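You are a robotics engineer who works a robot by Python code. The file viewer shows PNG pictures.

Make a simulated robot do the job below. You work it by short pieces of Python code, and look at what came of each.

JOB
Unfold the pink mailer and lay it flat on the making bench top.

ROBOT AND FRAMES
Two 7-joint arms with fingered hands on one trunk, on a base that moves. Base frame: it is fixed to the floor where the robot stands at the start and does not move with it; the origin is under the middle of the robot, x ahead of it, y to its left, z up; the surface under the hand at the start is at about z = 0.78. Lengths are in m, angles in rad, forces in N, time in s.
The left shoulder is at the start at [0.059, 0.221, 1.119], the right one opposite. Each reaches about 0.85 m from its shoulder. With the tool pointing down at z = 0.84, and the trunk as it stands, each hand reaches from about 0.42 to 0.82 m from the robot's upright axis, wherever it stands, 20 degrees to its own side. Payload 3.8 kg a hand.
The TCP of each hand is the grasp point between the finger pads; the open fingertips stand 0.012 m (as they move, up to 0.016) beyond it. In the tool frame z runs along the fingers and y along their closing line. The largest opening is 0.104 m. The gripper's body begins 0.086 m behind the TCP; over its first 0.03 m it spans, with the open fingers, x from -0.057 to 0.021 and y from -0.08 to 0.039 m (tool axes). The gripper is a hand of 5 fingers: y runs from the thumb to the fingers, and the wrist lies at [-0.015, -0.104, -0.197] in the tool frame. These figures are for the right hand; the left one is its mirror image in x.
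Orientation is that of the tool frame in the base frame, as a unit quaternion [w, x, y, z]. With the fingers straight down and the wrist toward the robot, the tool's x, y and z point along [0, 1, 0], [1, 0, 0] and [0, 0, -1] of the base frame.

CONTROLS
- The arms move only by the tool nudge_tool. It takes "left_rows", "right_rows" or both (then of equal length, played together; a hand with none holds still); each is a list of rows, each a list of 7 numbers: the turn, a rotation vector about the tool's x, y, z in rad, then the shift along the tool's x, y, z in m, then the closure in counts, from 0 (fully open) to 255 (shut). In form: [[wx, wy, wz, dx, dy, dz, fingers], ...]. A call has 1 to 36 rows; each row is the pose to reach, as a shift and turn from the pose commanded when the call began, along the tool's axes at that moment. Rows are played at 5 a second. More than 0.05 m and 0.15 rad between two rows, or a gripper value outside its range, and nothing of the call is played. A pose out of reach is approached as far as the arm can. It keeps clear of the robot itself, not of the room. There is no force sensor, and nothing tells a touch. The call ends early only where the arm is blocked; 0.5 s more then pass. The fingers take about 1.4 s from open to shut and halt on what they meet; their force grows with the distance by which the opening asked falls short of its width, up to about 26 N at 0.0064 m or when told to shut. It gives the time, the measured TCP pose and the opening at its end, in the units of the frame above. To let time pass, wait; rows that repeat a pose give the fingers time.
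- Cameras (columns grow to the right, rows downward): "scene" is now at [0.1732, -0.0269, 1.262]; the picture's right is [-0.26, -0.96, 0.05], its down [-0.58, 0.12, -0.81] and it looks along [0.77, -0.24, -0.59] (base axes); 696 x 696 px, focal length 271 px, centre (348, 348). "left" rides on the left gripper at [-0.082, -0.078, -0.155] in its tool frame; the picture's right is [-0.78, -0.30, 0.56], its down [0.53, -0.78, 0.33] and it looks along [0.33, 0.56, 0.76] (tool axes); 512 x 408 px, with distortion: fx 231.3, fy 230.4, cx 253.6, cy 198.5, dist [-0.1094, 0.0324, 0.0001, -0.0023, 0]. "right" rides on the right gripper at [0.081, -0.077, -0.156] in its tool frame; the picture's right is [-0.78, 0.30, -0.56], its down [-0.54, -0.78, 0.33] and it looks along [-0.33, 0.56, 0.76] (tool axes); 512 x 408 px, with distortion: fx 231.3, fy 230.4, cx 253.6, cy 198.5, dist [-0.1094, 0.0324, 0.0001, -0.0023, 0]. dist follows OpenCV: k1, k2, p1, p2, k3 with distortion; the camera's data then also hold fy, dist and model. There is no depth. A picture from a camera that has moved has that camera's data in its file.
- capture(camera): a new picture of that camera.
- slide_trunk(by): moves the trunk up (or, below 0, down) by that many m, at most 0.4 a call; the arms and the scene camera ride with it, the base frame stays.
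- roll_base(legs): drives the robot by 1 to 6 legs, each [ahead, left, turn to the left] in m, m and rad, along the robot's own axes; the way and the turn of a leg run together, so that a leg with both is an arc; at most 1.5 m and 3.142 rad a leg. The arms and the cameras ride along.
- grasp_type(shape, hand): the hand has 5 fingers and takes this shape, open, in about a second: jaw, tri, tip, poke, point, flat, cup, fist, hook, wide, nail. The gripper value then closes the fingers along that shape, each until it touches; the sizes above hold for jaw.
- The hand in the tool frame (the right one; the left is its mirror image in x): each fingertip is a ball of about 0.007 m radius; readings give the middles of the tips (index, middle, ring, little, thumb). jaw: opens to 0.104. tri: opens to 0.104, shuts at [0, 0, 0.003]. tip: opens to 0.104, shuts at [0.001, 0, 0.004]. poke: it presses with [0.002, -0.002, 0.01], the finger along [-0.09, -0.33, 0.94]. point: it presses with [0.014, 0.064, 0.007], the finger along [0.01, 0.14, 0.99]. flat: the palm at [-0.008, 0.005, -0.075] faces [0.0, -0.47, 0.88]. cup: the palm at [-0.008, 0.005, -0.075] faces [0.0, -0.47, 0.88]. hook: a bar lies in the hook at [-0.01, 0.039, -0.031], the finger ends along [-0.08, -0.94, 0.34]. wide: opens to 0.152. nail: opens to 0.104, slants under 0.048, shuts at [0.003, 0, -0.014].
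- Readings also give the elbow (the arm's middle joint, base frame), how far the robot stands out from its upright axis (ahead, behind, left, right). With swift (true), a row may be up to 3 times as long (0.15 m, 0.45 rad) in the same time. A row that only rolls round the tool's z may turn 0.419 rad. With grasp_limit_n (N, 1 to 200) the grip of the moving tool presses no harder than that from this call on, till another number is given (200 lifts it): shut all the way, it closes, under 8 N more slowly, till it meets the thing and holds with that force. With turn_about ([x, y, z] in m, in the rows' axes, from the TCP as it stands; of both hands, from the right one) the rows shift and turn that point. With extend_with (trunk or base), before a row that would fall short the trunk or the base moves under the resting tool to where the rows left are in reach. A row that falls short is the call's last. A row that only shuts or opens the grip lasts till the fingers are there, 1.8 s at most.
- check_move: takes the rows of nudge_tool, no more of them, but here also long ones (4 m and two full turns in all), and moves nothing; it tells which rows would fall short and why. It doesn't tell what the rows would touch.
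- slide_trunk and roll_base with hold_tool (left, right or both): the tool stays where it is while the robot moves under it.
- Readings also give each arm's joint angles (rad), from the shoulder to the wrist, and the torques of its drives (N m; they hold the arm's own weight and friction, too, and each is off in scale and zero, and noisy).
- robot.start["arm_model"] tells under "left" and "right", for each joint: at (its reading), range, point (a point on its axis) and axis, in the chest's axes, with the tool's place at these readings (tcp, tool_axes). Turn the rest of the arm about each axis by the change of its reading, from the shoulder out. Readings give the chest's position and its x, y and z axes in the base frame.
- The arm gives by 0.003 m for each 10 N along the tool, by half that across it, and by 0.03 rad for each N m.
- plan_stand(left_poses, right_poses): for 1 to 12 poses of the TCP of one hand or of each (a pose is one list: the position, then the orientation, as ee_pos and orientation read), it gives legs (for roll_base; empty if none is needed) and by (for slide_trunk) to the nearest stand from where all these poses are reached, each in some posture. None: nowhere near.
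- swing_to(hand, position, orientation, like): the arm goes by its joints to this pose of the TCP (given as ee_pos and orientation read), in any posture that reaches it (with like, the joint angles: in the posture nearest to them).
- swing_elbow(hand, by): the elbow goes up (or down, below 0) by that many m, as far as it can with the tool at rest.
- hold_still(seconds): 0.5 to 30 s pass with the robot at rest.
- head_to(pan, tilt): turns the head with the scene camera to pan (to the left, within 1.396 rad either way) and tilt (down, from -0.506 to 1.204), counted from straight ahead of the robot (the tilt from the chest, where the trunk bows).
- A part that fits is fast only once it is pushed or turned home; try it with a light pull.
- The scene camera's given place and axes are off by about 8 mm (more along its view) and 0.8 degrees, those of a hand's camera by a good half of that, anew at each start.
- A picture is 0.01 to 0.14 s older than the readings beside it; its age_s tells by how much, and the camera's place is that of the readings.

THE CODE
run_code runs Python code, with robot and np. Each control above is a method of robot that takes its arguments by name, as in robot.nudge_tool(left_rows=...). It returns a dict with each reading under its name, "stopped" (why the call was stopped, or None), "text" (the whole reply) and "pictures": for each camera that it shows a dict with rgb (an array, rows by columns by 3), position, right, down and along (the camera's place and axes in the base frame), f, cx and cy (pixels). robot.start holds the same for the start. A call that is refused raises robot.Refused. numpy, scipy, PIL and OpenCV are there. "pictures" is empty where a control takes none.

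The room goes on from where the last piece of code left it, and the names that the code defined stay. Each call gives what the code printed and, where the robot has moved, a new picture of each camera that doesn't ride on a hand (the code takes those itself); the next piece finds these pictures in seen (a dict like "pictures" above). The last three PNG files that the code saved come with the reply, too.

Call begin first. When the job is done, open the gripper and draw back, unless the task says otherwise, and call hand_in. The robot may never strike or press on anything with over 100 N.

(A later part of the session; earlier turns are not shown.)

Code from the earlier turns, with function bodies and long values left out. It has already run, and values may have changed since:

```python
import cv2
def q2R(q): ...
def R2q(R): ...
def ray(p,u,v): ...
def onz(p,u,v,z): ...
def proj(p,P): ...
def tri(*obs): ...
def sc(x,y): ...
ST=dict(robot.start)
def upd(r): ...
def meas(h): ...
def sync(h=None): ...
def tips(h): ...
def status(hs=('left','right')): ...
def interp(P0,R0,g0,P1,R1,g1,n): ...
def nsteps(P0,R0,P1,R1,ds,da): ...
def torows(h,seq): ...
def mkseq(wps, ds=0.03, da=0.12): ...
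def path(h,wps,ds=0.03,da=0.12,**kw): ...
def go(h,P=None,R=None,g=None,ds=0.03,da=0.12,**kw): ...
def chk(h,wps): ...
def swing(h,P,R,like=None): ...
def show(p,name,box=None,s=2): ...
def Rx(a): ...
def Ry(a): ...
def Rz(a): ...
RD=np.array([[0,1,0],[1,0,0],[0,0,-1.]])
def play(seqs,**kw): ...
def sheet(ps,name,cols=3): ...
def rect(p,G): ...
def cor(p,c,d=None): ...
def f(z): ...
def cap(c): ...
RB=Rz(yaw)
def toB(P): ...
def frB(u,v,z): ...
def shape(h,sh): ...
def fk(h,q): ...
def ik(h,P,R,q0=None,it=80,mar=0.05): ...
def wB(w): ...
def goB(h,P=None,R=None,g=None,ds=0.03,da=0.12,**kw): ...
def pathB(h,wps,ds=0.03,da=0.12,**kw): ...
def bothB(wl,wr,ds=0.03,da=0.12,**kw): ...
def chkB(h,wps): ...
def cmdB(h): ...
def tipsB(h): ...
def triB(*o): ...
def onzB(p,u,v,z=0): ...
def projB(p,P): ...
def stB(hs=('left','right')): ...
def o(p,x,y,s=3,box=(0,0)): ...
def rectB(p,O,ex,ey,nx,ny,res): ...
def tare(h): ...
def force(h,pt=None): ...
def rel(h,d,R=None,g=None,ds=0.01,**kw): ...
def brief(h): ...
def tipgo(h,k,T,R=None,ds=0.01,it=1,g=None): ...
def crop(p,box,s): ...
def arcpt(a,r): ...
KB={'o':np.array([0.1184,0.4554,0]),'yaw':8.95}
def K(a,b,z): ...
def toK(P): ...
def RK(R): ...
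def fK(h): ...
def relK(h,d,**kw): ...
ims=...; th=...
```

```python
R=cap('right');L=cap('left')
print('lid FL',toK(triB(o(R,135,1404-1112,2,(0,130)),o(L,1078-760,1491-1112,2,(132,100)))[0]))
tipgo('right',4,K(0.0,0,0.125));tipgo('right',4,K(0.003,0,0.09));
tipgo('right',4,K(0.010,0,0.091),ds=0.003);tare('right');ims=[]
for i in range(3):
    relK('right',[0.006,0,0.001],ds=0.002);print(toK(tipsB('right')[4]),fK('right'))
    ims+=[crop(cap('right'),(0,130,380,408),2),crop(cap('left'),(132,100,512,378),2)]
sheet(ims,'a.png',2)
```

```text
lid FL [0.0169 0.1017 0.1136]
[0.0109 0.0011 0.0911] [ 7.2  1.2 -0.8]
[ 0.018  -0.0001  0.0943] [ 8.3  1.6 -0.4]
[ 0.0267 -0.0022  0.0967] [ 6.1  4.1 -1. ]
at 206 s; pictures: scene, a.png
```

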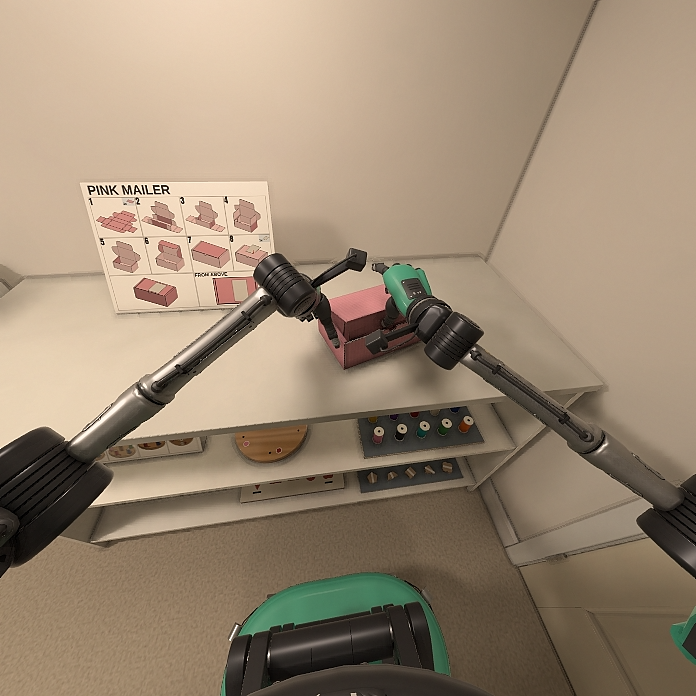

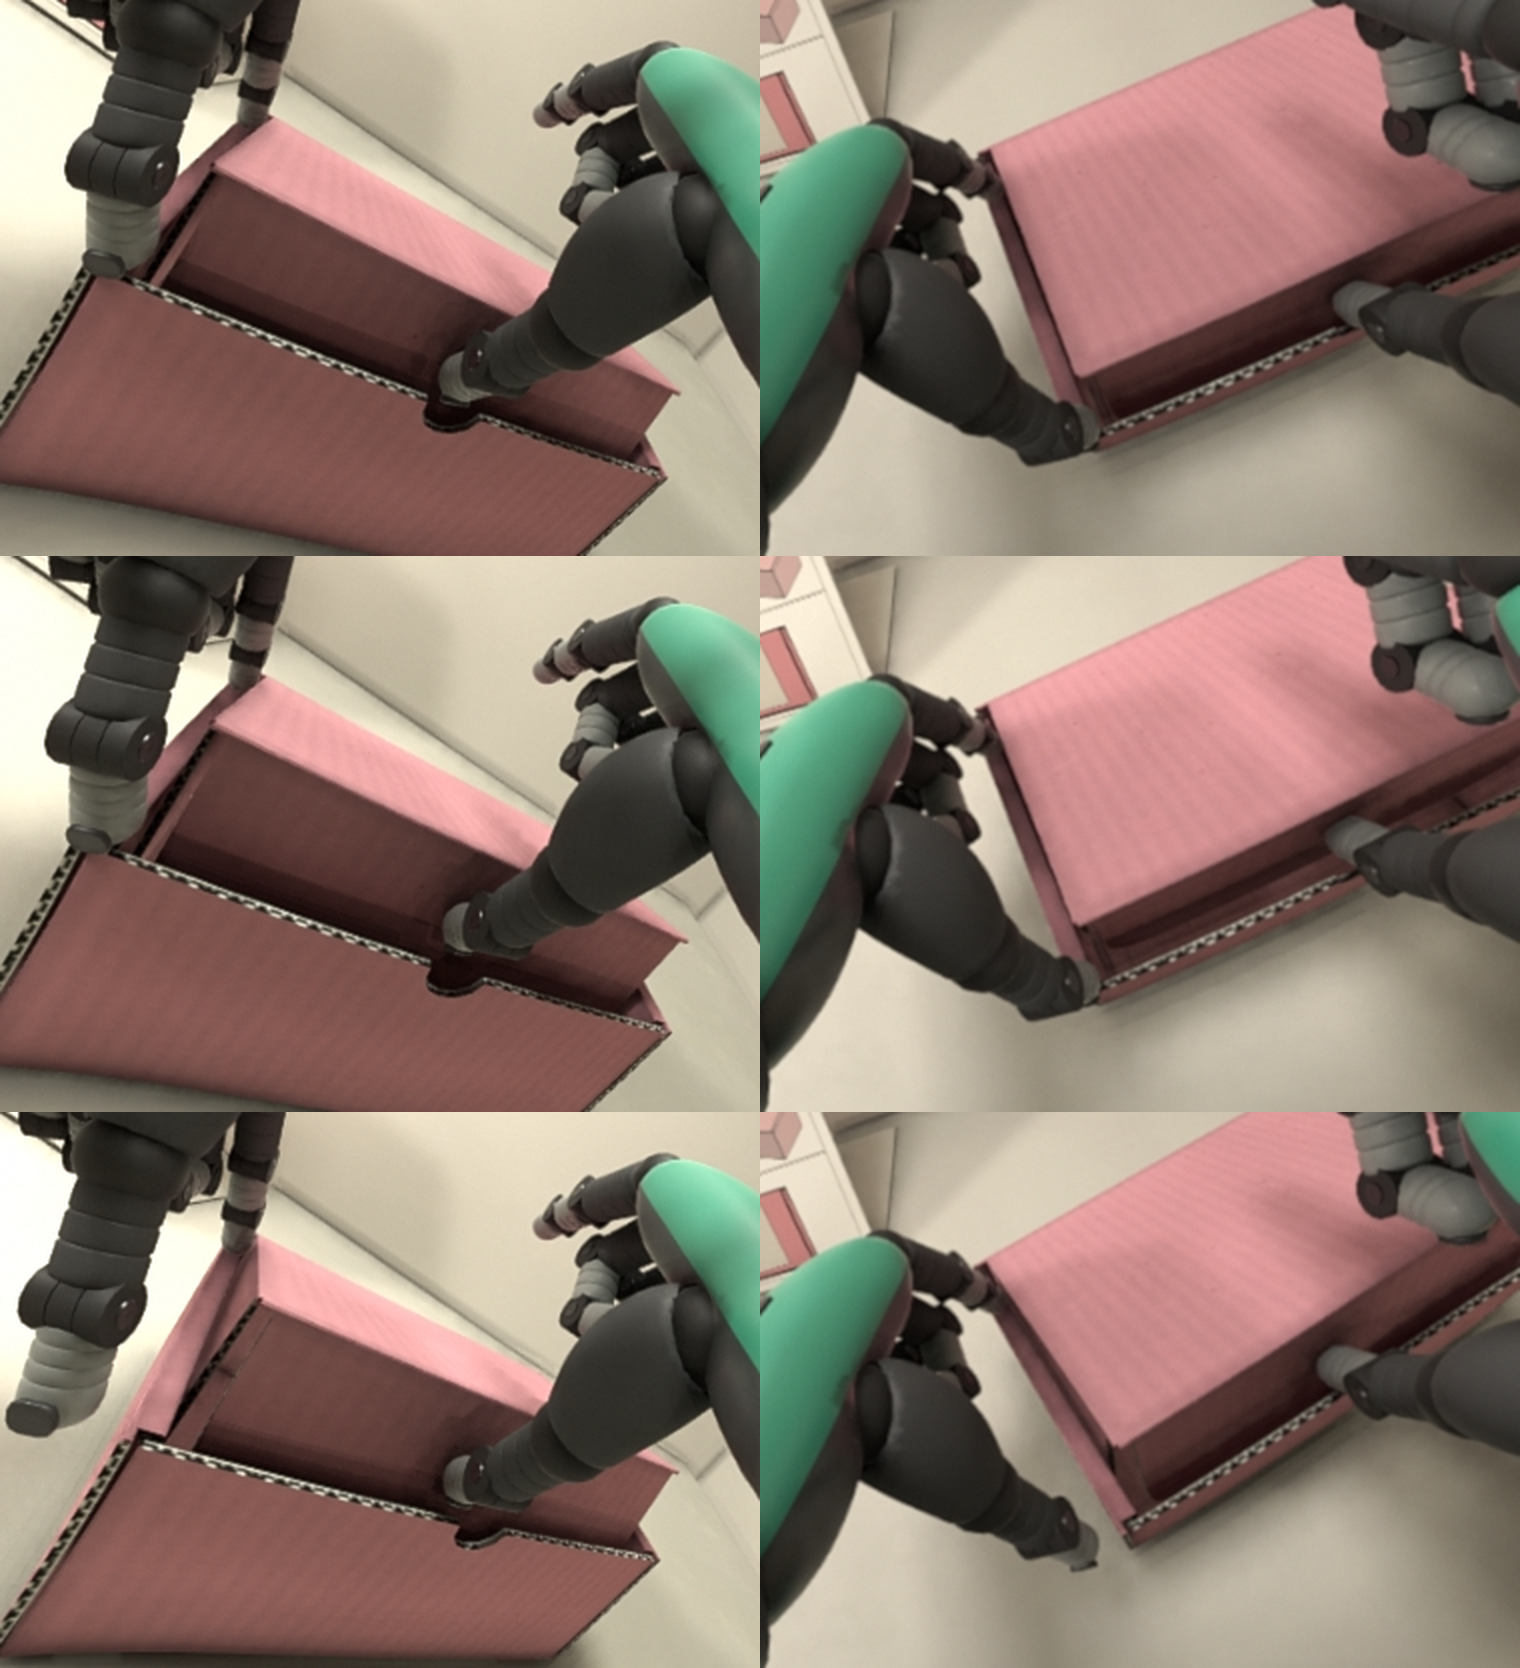

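```python
pathB('right',[(cmdB('right')[0]+[-0.012,0,0.004],),(cmdB('right')[0]+[-0.05,-0.03,0.03],)],ds=0.008)
rel('left',[0,0,0.012],ds=0.004);rel('left',[-0.01,0.03,0.02],ds=0.01)
R=cap('right');L=cap('left');show(R,'r.png',s=3);show(L,'l.png',s=3);stB()
```

```text
left P [0.1523 0.6057 0.1131] err [-0.0012  0.0007 -0.0003] aerr [ 0.002  0.    -0.003] w 0.0969 idx [0.2076 0.6152 0.1102] thumb [0.0948 0.5941 0.1104] 
   q [1.056, 0.351, -0.895, 1.745, 0.456, -1.454, 1.251] tq [11.38, -1.07, 8.79, 2.5, -0.48, 0.62, -0.13] elb [-0.1431  0.9165  0.1743]
right P [0.1365 0.4373 0.1686] err [0.0004 0.0009 0.0009] aerr [ 0.001 -0.002 -0.002] w 0.09 idx [0.1782 0.4427 0.2086] thumb [0.096  0.4314 0.1264] 
   q [0.414, 0.956, -0.473, 2.262, -0.099, -0.777, 1.059] tq [6.69, 5.69, 6.05, 6.0, -0.88, 0.56, -0.15] elb [-0.3063  0.1653  0.1705]
at 213 s; pictures: scene, r.png, l.png
```

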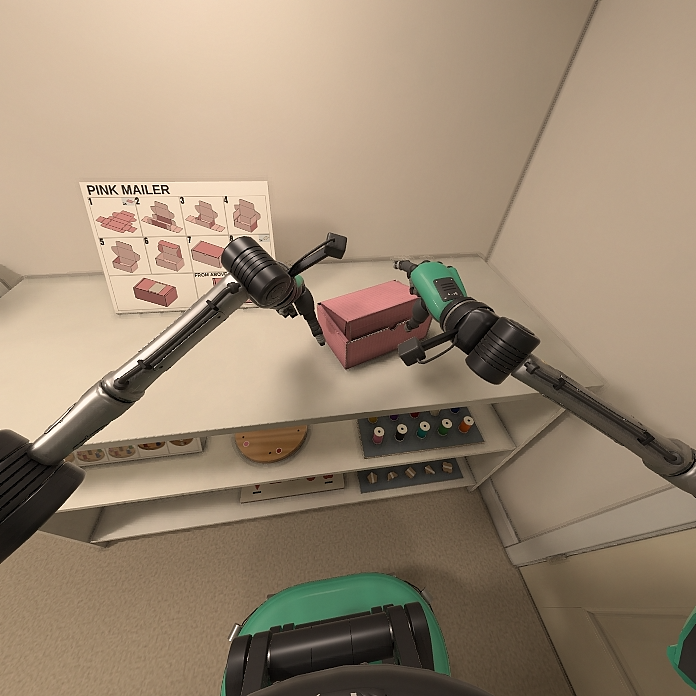

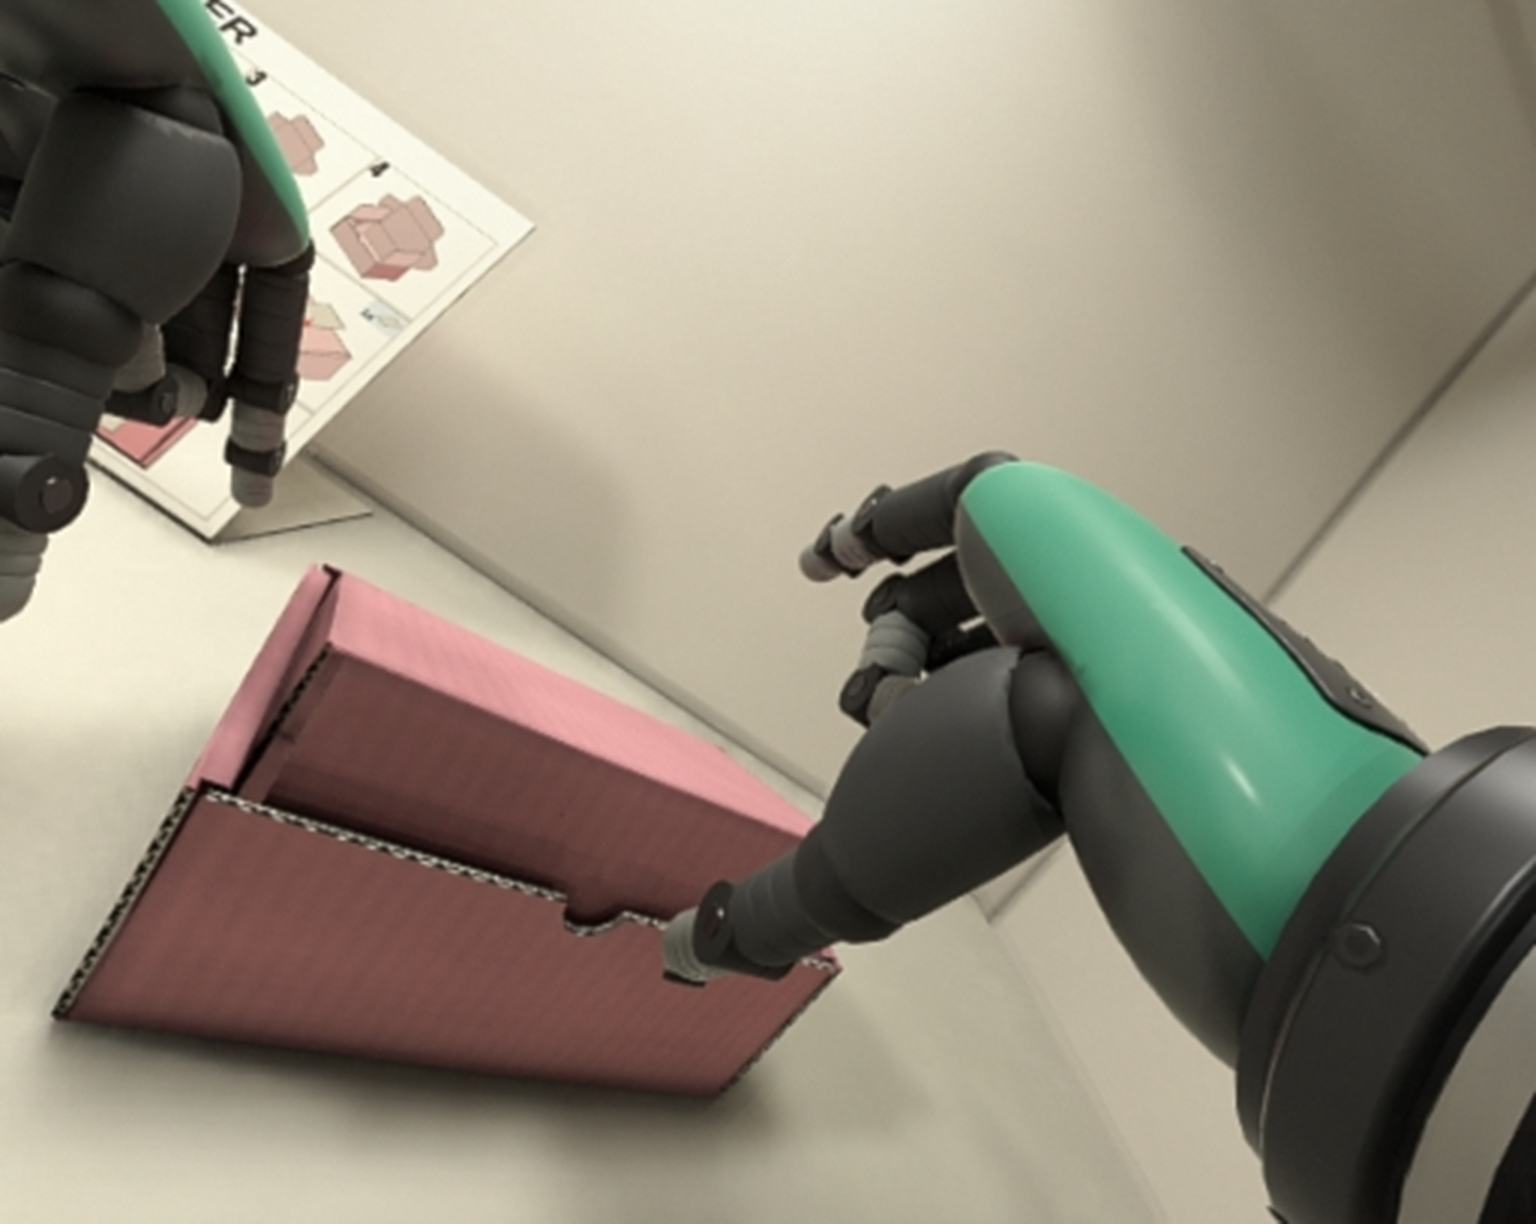

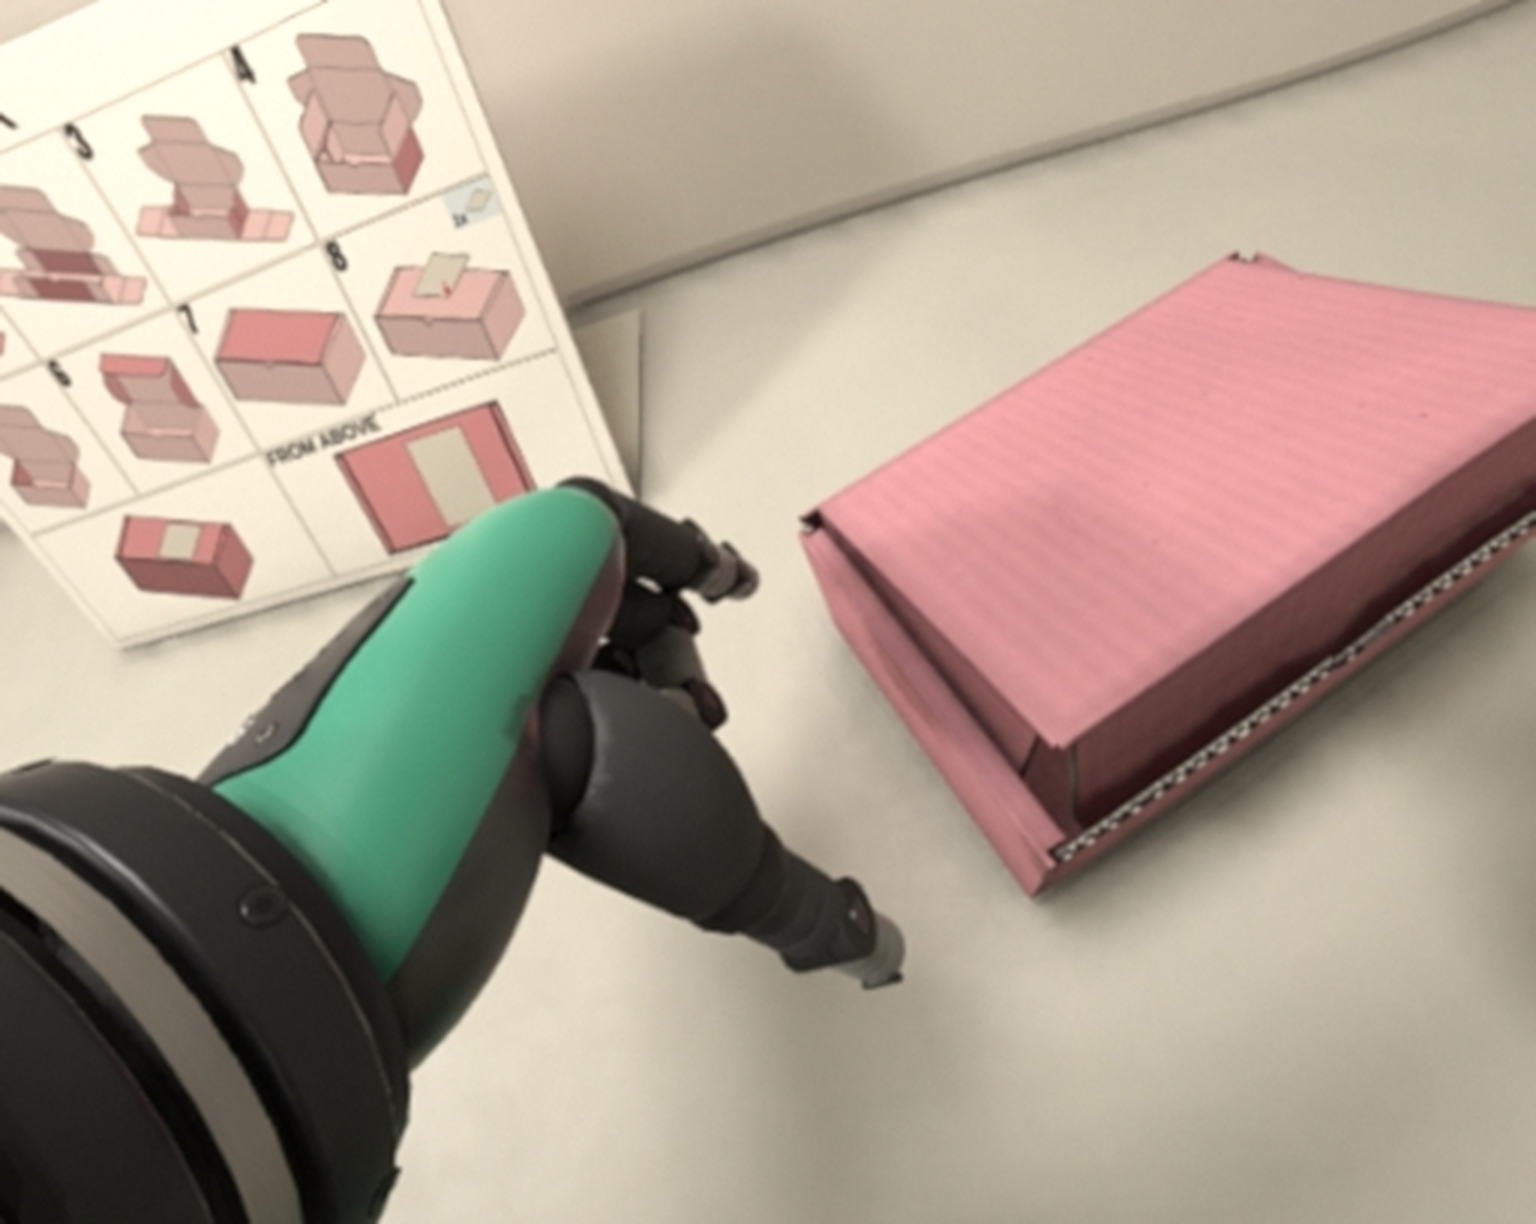

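```python
a=onzB(*o(R,52,1015));b=onzB(*o(R,718,1095));print('FLb',a,onzB(*o(L,1036,897)),'FRb',b)
print('FLt',triB(o(R,188,790),o(L,1053,868)),onzB(*o(R,188,790),0.081),onzB(*o(L,1053,868),0.081))
print('BLt',triB(o(R,312,567),o(L,800,538)),'BRt',onzB(*o(L,1256,253),0.081),'FRt',onzB(*o(R,842,970),0.081))
def setK(FL,FR):
    d=np.array(FL)-np.array(FR);KB['yaw']=float(np.degrees(np.arctan2(-d[0],d[1])));KB['o']=(np.array(FL)+FR)/2*[1,1,0];print(KB,np.linalg.norm(d))
setK(a,b)
print('lidFL',toK(triB(o(R,333,644),o(L,1060,748))[0]))
print('lidBL',toK(triB(o(R,342,571),o(L,819,510))[0]))
print('BLt',toK(triB(o(R,312,567),o(L,800,538))[0]))
def onK(p,u,v,axis,val):
    oo,d=ray(p,u,v);oo=toK(toB(oo));d=d@RB@Rz(KB['yaw']);return oo+d*(val-oo[axis])/d[axis]
print('flap edge',[onK(*o(R,x,y),1,0.097) for x,y in((330,665),(265,800))],[onK(*o(L,x,y),1,0.097) for x,y in((1076,750),(1077,815))])
```

```text
FLb [0.1102 0.5435 0.    ] [0.1092 0.5438 0.    ] FRb [0.1895 0.3304 0.    ]
FLt (array([0.1087, 0.5442, 0.0806]), array([0.0015, 0.0015])) [0.1093 0.5429 0.081 ] [0.1079 0.5456 0.081 ]
BLt (array([0.2411, 0.5945, 0.0797]), array([0.0015, 0.0015])) BRt [0.3222 0.3792 0.081 ] FRt [0.1905 0.3275 0.081 ]
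{'o': array([0.1499, 0.437 , 0.    ]), 'yaw': 20.43718721258459} 0.2273280267155546
lidFL [0.0168 0.103  0.1209]
lidBL [0.1453 0.1044 0.0819]
BLt [0.1406 0.1157 0.0797]
flap edge [array([0.0443, 0.097 , 0.0993]), array([0.0063, 0.097 , 0.0787])] [array([0.0171, 0.097 , 0.1041]), array([0.0086, 0.097 , 0.0602])]
at 213 s; pictures: none, as the robot has not moved
```

```python
RR=RK(Rz(22)@Ry(-45)@RD);RL=RK(Rz(-27)@Ry(-40)@RD)
tipgo('right',4,K(-0.035,-0.04,0.10),RR,ds=0.02)
rel('left',[-0.05,0.02,0.04],ds=0.02);shape('left','poke');upd(robot.hold_still(seconds=0.5));print(ST['left_fingertips'])
print(chkB('left',[(K(-0.02,0.055,0.12),RL),(K(0.0,0.055,0.085),RL)]))
tipgo('left',0,K(-0.02,0.055,0.12),RL,ds=0.02)
tipgo('left',0,K(0.0,0.055,0.096),RL,ds=0.008,it=2);stB();print(toK(tipsB('left')[0]))
R=cap('right');L=cap('left');show(R,'r.png',s=2.5);show(L,'l.png',s=2.5)
```

```text
poke 0.0 [[-0.002, 0.0039, 0.0046], [0.0088, -0.0028, -0.0425], [0.0247, -0.0065, -0.0487], [0.0383, -0.0088, -0.0559], [-0.0114, -0.0001, -0.0365]]
[[-0.0017, 0.0003, 0.0027], [0.0088, -0.0038, -0.0469], [0.0249, -0.0068, -0.0549], [0.0377, -0.0089, -0.0611], [-0.0058, -0.0028, -0.0411]]
every row is in reach
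left P [0.1273 0.4896 0.0978] err [-0.0015  0.0011 -0.0001] aerr [-0.004 -0.001 -0.006] w 0.0 idx [0.129  0.4877 0.0959] thumb [0.0982 0.4874 0.1275] 
   q [1.126, 0.15, -1.44, 1.686, -0.358, -1.381, 1.44] tq [9.56, -3.17, 9.07, 1.95, -0.9, 0.26, 0.1] elb [-0.131   0.8528  0.172 ]
right P [0.1622 0.4139 0.1416] err [ 0.0006 -0.0007 -0.0005] aerr [-0.    -0.001  0.001] w 0.09 idx [0.1939 0.4417 0.1815] thumb [0.1317 0.3865 0.0994] 
   q [1.34, 1.286, -1.478, 1.798, 0.319, 0.244, 1.028] tq [8.4, 3.19, 8.33, 1.26, 0.34, 0.58, -0.12] elb [-0.2723  0.1265  0.2964]
[-0.0018  0.0548  0.0959]
at 225 s; pictures: scene, r.png, l.png
```

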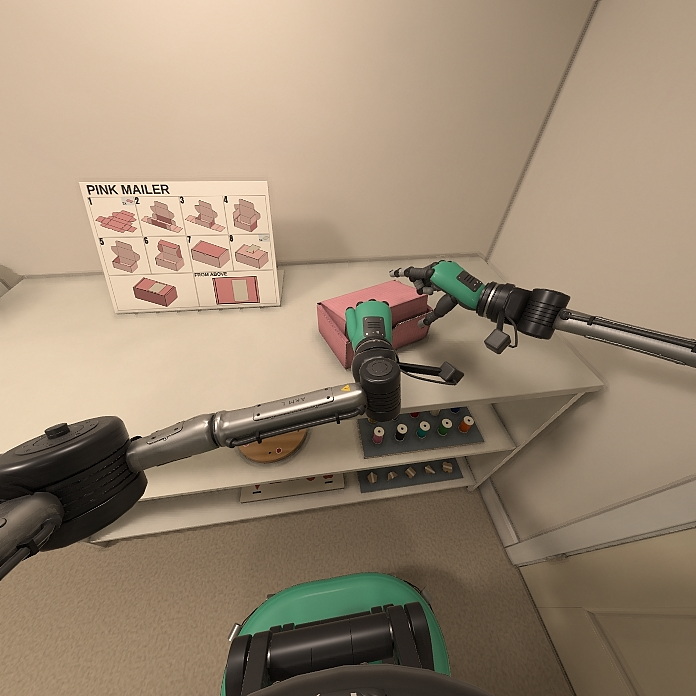

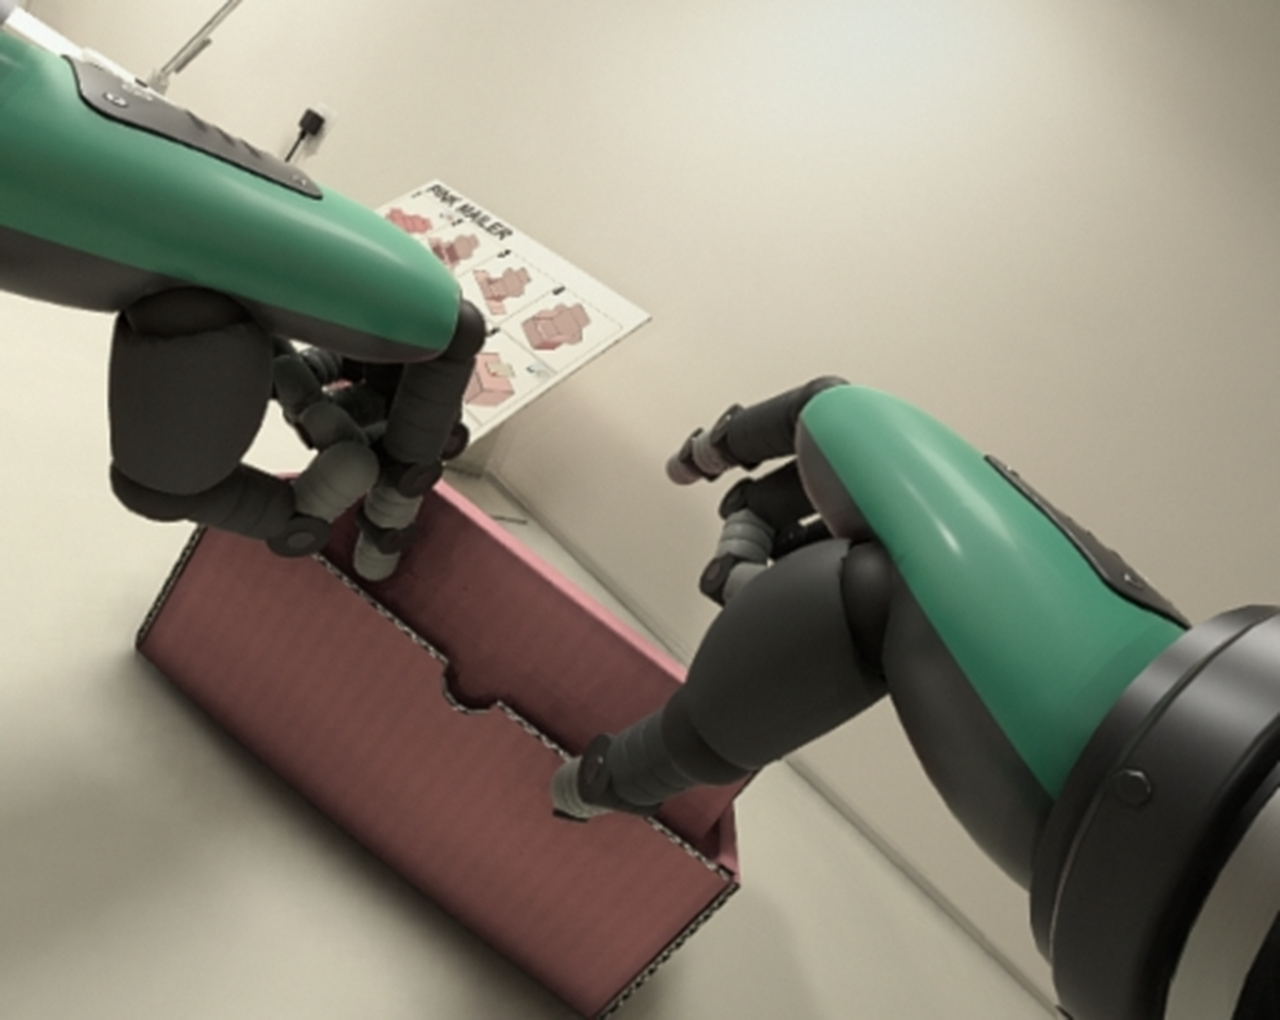

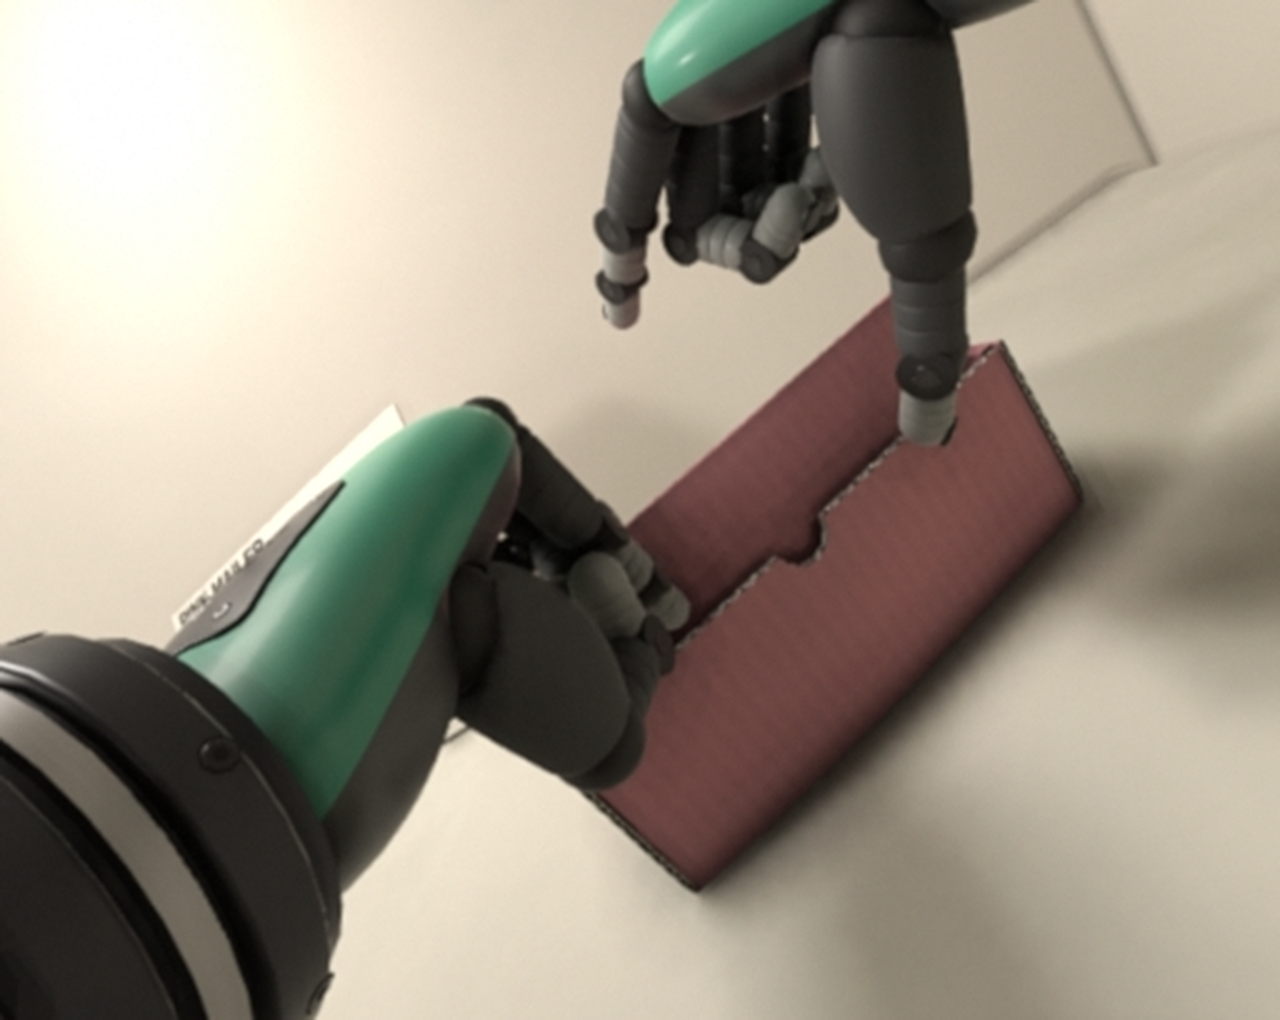

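```python
print('notch',toK(triB(o(R,444,661,2.5),o(L,778,559,2.5))[0]),toK(triB(o(R,497,706,2.5),o(L,822,515,2.5))[0]),'idx',toK(triB(o(R,372,563,2.5),o(L,671,606,2.5))[0]))
relK('left',[0.006,0,-0.005],ds=0.003);tare('left');print(toK(tipsB('left')[0]))
for i in range(3):
    relK('left',[0,0,-0.004],ds=0.002);print(toK(tipsB('left')[0]),fK('left'),toK(cmdB('left')[0])-toK(toB(meas('left')[0])))
tipgo('right',4,K(-0.012,-0.02,0.096),ds=0.008);tipgo('right',4,K(0.004,-0.02,0.094),ds=0.004);print(toK(tipsB('right')[4]))
def two(bR=(60,130,340,380),bL=(190,100,470,350),s=2.8): return [crop(cap('right'),bR,s),crop(cap('left'),bL,s)]
sheet(two(),'a.png',2)
```

```text
notch [-0.0017  0.0146  0.0824] [ 0.0001 -0.0086  0.0814] idx [-0.0059  0.0527  0.0972]
[0.0057 0.0538 0.091 ]
[0.0064 0.0531 0.0904] [-0.4  0.  -0.7] [-0.0009 -0.     -0.0026]
[0.0061 0.0528 0.0869] [-0.4  1.5 -4.6] [ 0.0006 -0.0015 -0.0042]
[0.0061 0.0528 0.0864] [-1.   1.4 -7.8] [ 0.0007 -0.0016 -0.0077]
[ 0.0029 -0.0186  0.0939]
at 235 s; pictures: scene, a.png
```

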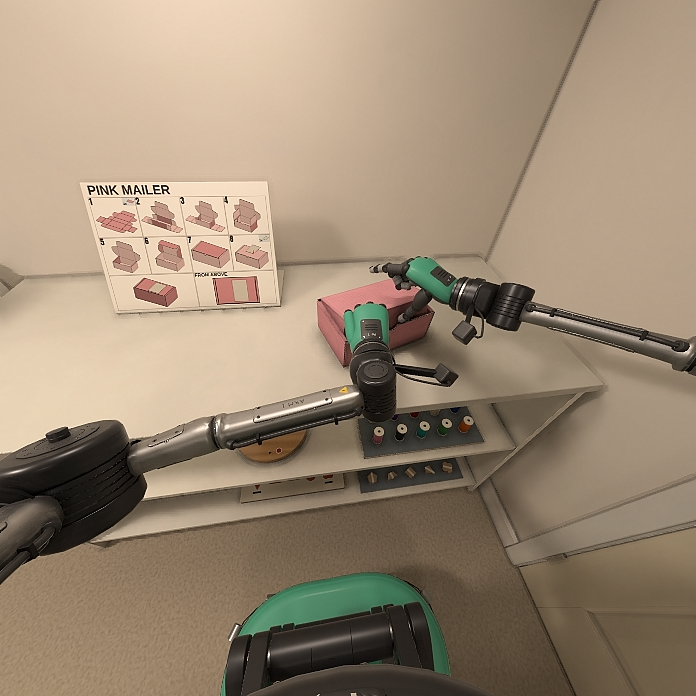

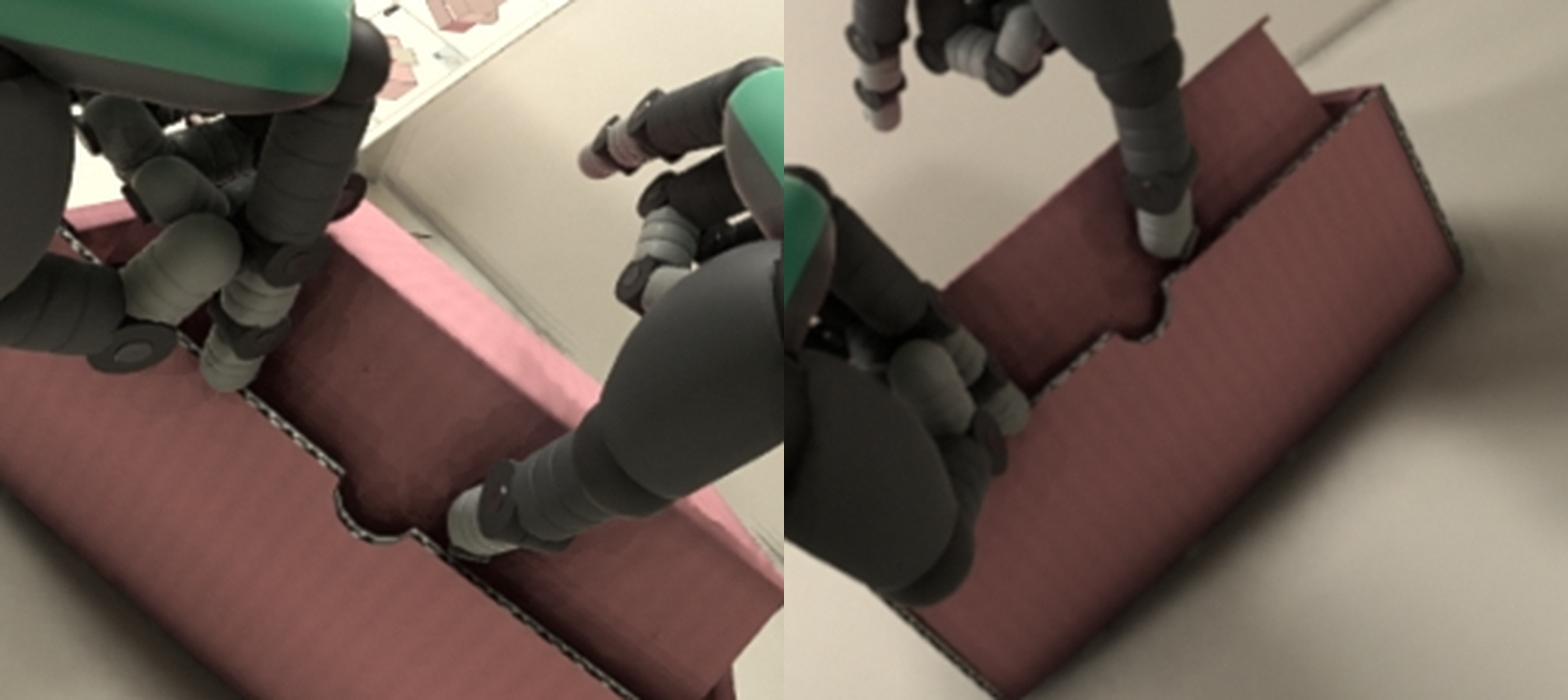

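```python
R=cap('right');L=cap('left')
oR=lambda x,y:o(R,x,y,2.8,(60,130));oL=lambda x,y:o(L,x-784,y,2.8,(190,100))
print('notch',toK(triB(oR(338,478),oL(1113,337))[0]),toK(triB(oR(413,535),oL(1167,282))[0]),'idx',toK(triB(oR(227,365),oL(1008,411))[0]),'thumb',toK(triB(oR(478,524),oL(1166,233))[0]))
print(toK(onzB(*oL(1463,270))),toK(onzB(*oL(1382,87),0.081)))
print(ST['left_fingertips'])
def mark(p,pts,box,s):
    im=crop(p,box,s)['rgb'].copy()
    for P,r in pts:
        uv=(projB(p,P)[0]-box[:2]+.5)*s;d=np.linalg.norm(frB(*P)-p['position'])
        cv2.circle(im,(int(uv[0]),int(uv[1])),max(2,int(r/d*p['f']*s)),(0,255,255),1)
    return dict(rgb=im)
pts=[(tipsB('left')[0],0.007),(tipsB('right')[4],0.008),(K(0,0.011,0.08),0),(K(0,-0.011,0.08),0),(K(0,0.055,0.08),0)]
sheet([mark(R,pts,(100,200,260,350),5),mark(L,pts,(220,140,380,290),5)],'a.png',2)
```

```text
notch [0.0051 0.0142 0.0772] [ 0.0015 -0.0091  0.0803] idx [0.0041 0.0539 0.0829] thumb [ 0.0066 -0.0204  0.0904]
[ 0.0027 -0.1094  0.    ] [-0.0035 -0.11    0.081 ]
[[-0.0032, -0.0044, 0.0011], [0.0088, -0.0038, -0.0469], [0.0249, -0.0068, -0.0549], [0.0377, -0.0089, -0.0611], [-0.0058, -0.0034, -0.041]]
at 237 s; pictures: a.png
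```

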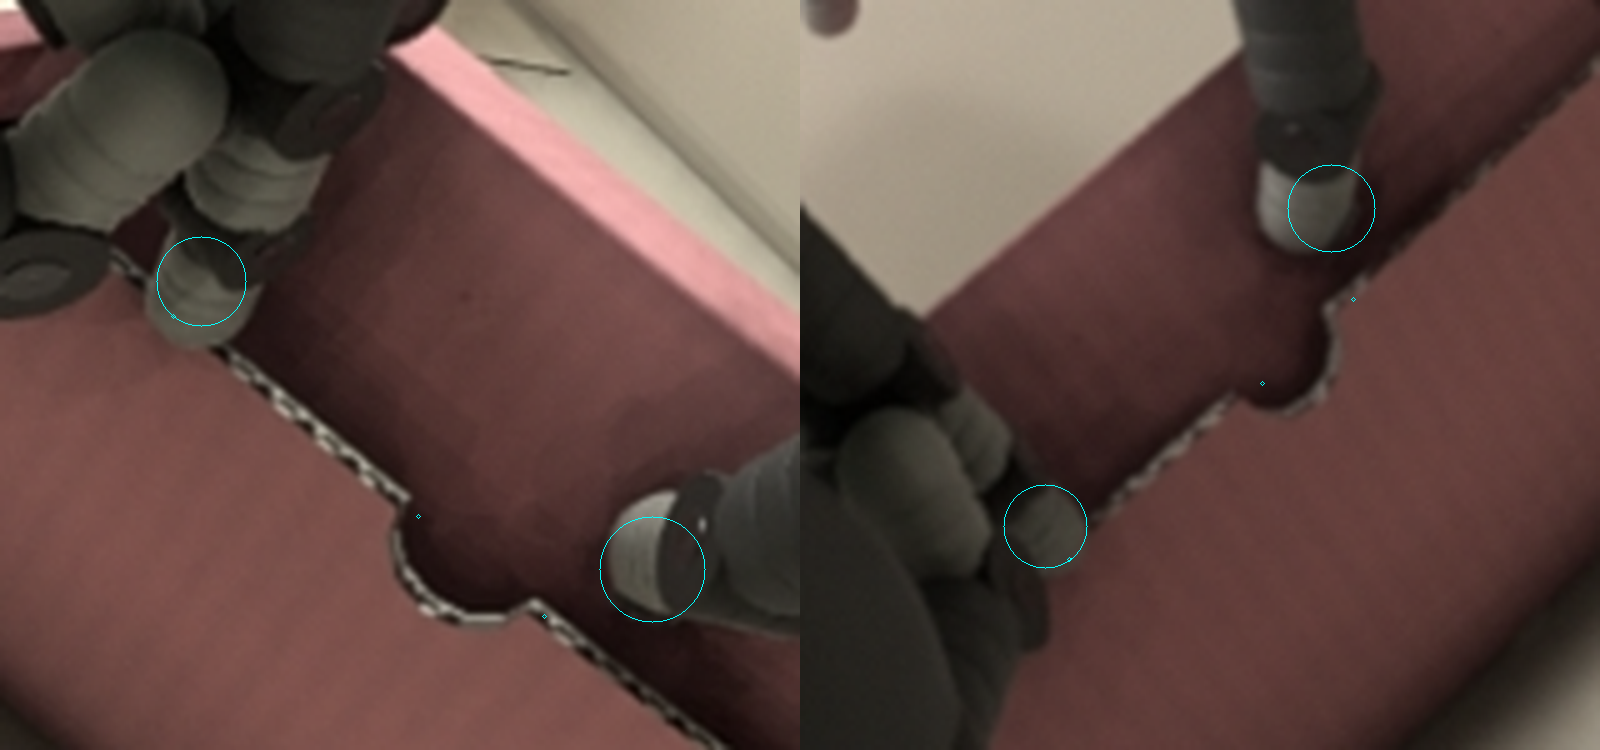

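```python
relK('left',[0,0,0.012],ds=0.004)
RL=RK(Rz(-27)@Ry(-50)@RD)
tipgo('left',0,K(0.010,0.054,0.091),RL,ds=0.004);tare('left');print(toK(tipsB('left')[0]))
relK('left',[0,0,-0.012],ds=0.003);print(toK(tipsB('left')[0]),fK('left'))
sheet(two(),'a.png',2)
```

```text
[0.0161 0.0518 0.0952]
[0.0189 0.0506 0.0866] [-0.5  1.6 -2.6]
at 243 s; pictures: scene, a.png
```

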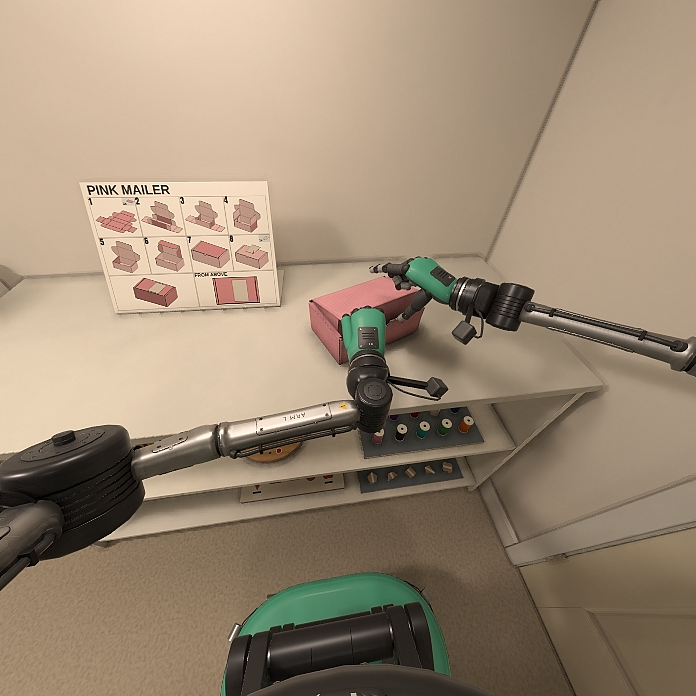

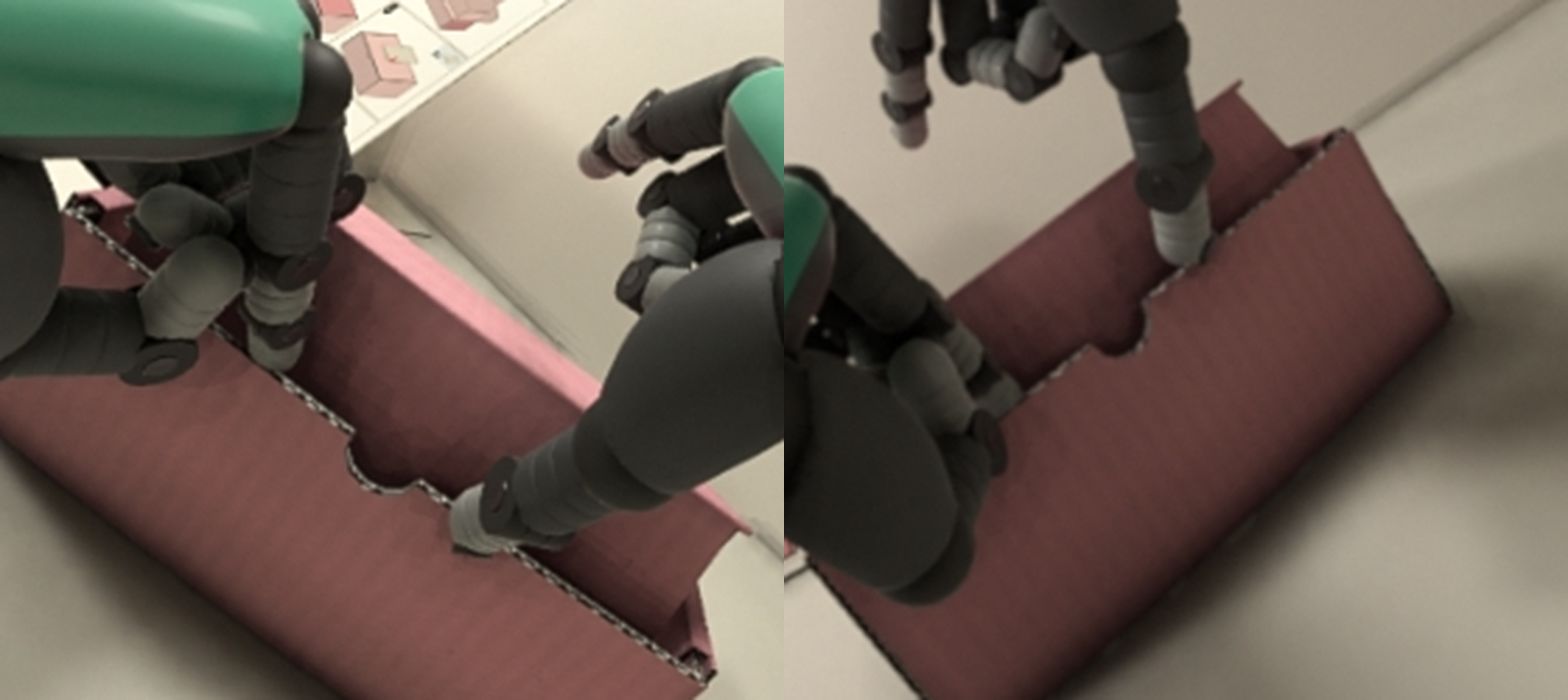

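```python
R=cap('right');L=cap('left')
print('notch',toK(triB(oR(351,435),oL(1088,349))[0]),toK(triB(oR(414,486),oL(1143,304))[0]))
print('FRb',toK(onzB(*oL(1452,314))),'FRt',toK(triB(oL(1347,128),oR(706,684))[0]),'lidFR',toK(triB(oL(1240,81),oR(752,533))[0]), 'FLt',toK(onzB(*oR(63,212),0.08)))
show(R,'r.png',s=2.5);show(L,'l.png',s=2.5)
```

```text
notch [0.0252 0.0188 0.0776] [ 0.0236 -0.0038  0.0784]
FRb [ 0.0309 -0.1019  0.    ] FRt [ 0.0279 -0.1059  0.0804] lidFR [ 0.0563 -0.1005  0.1146] FLt [0.0131 0.1176 0.08  ]
at 246 s; pictures: r.png, l.png
```

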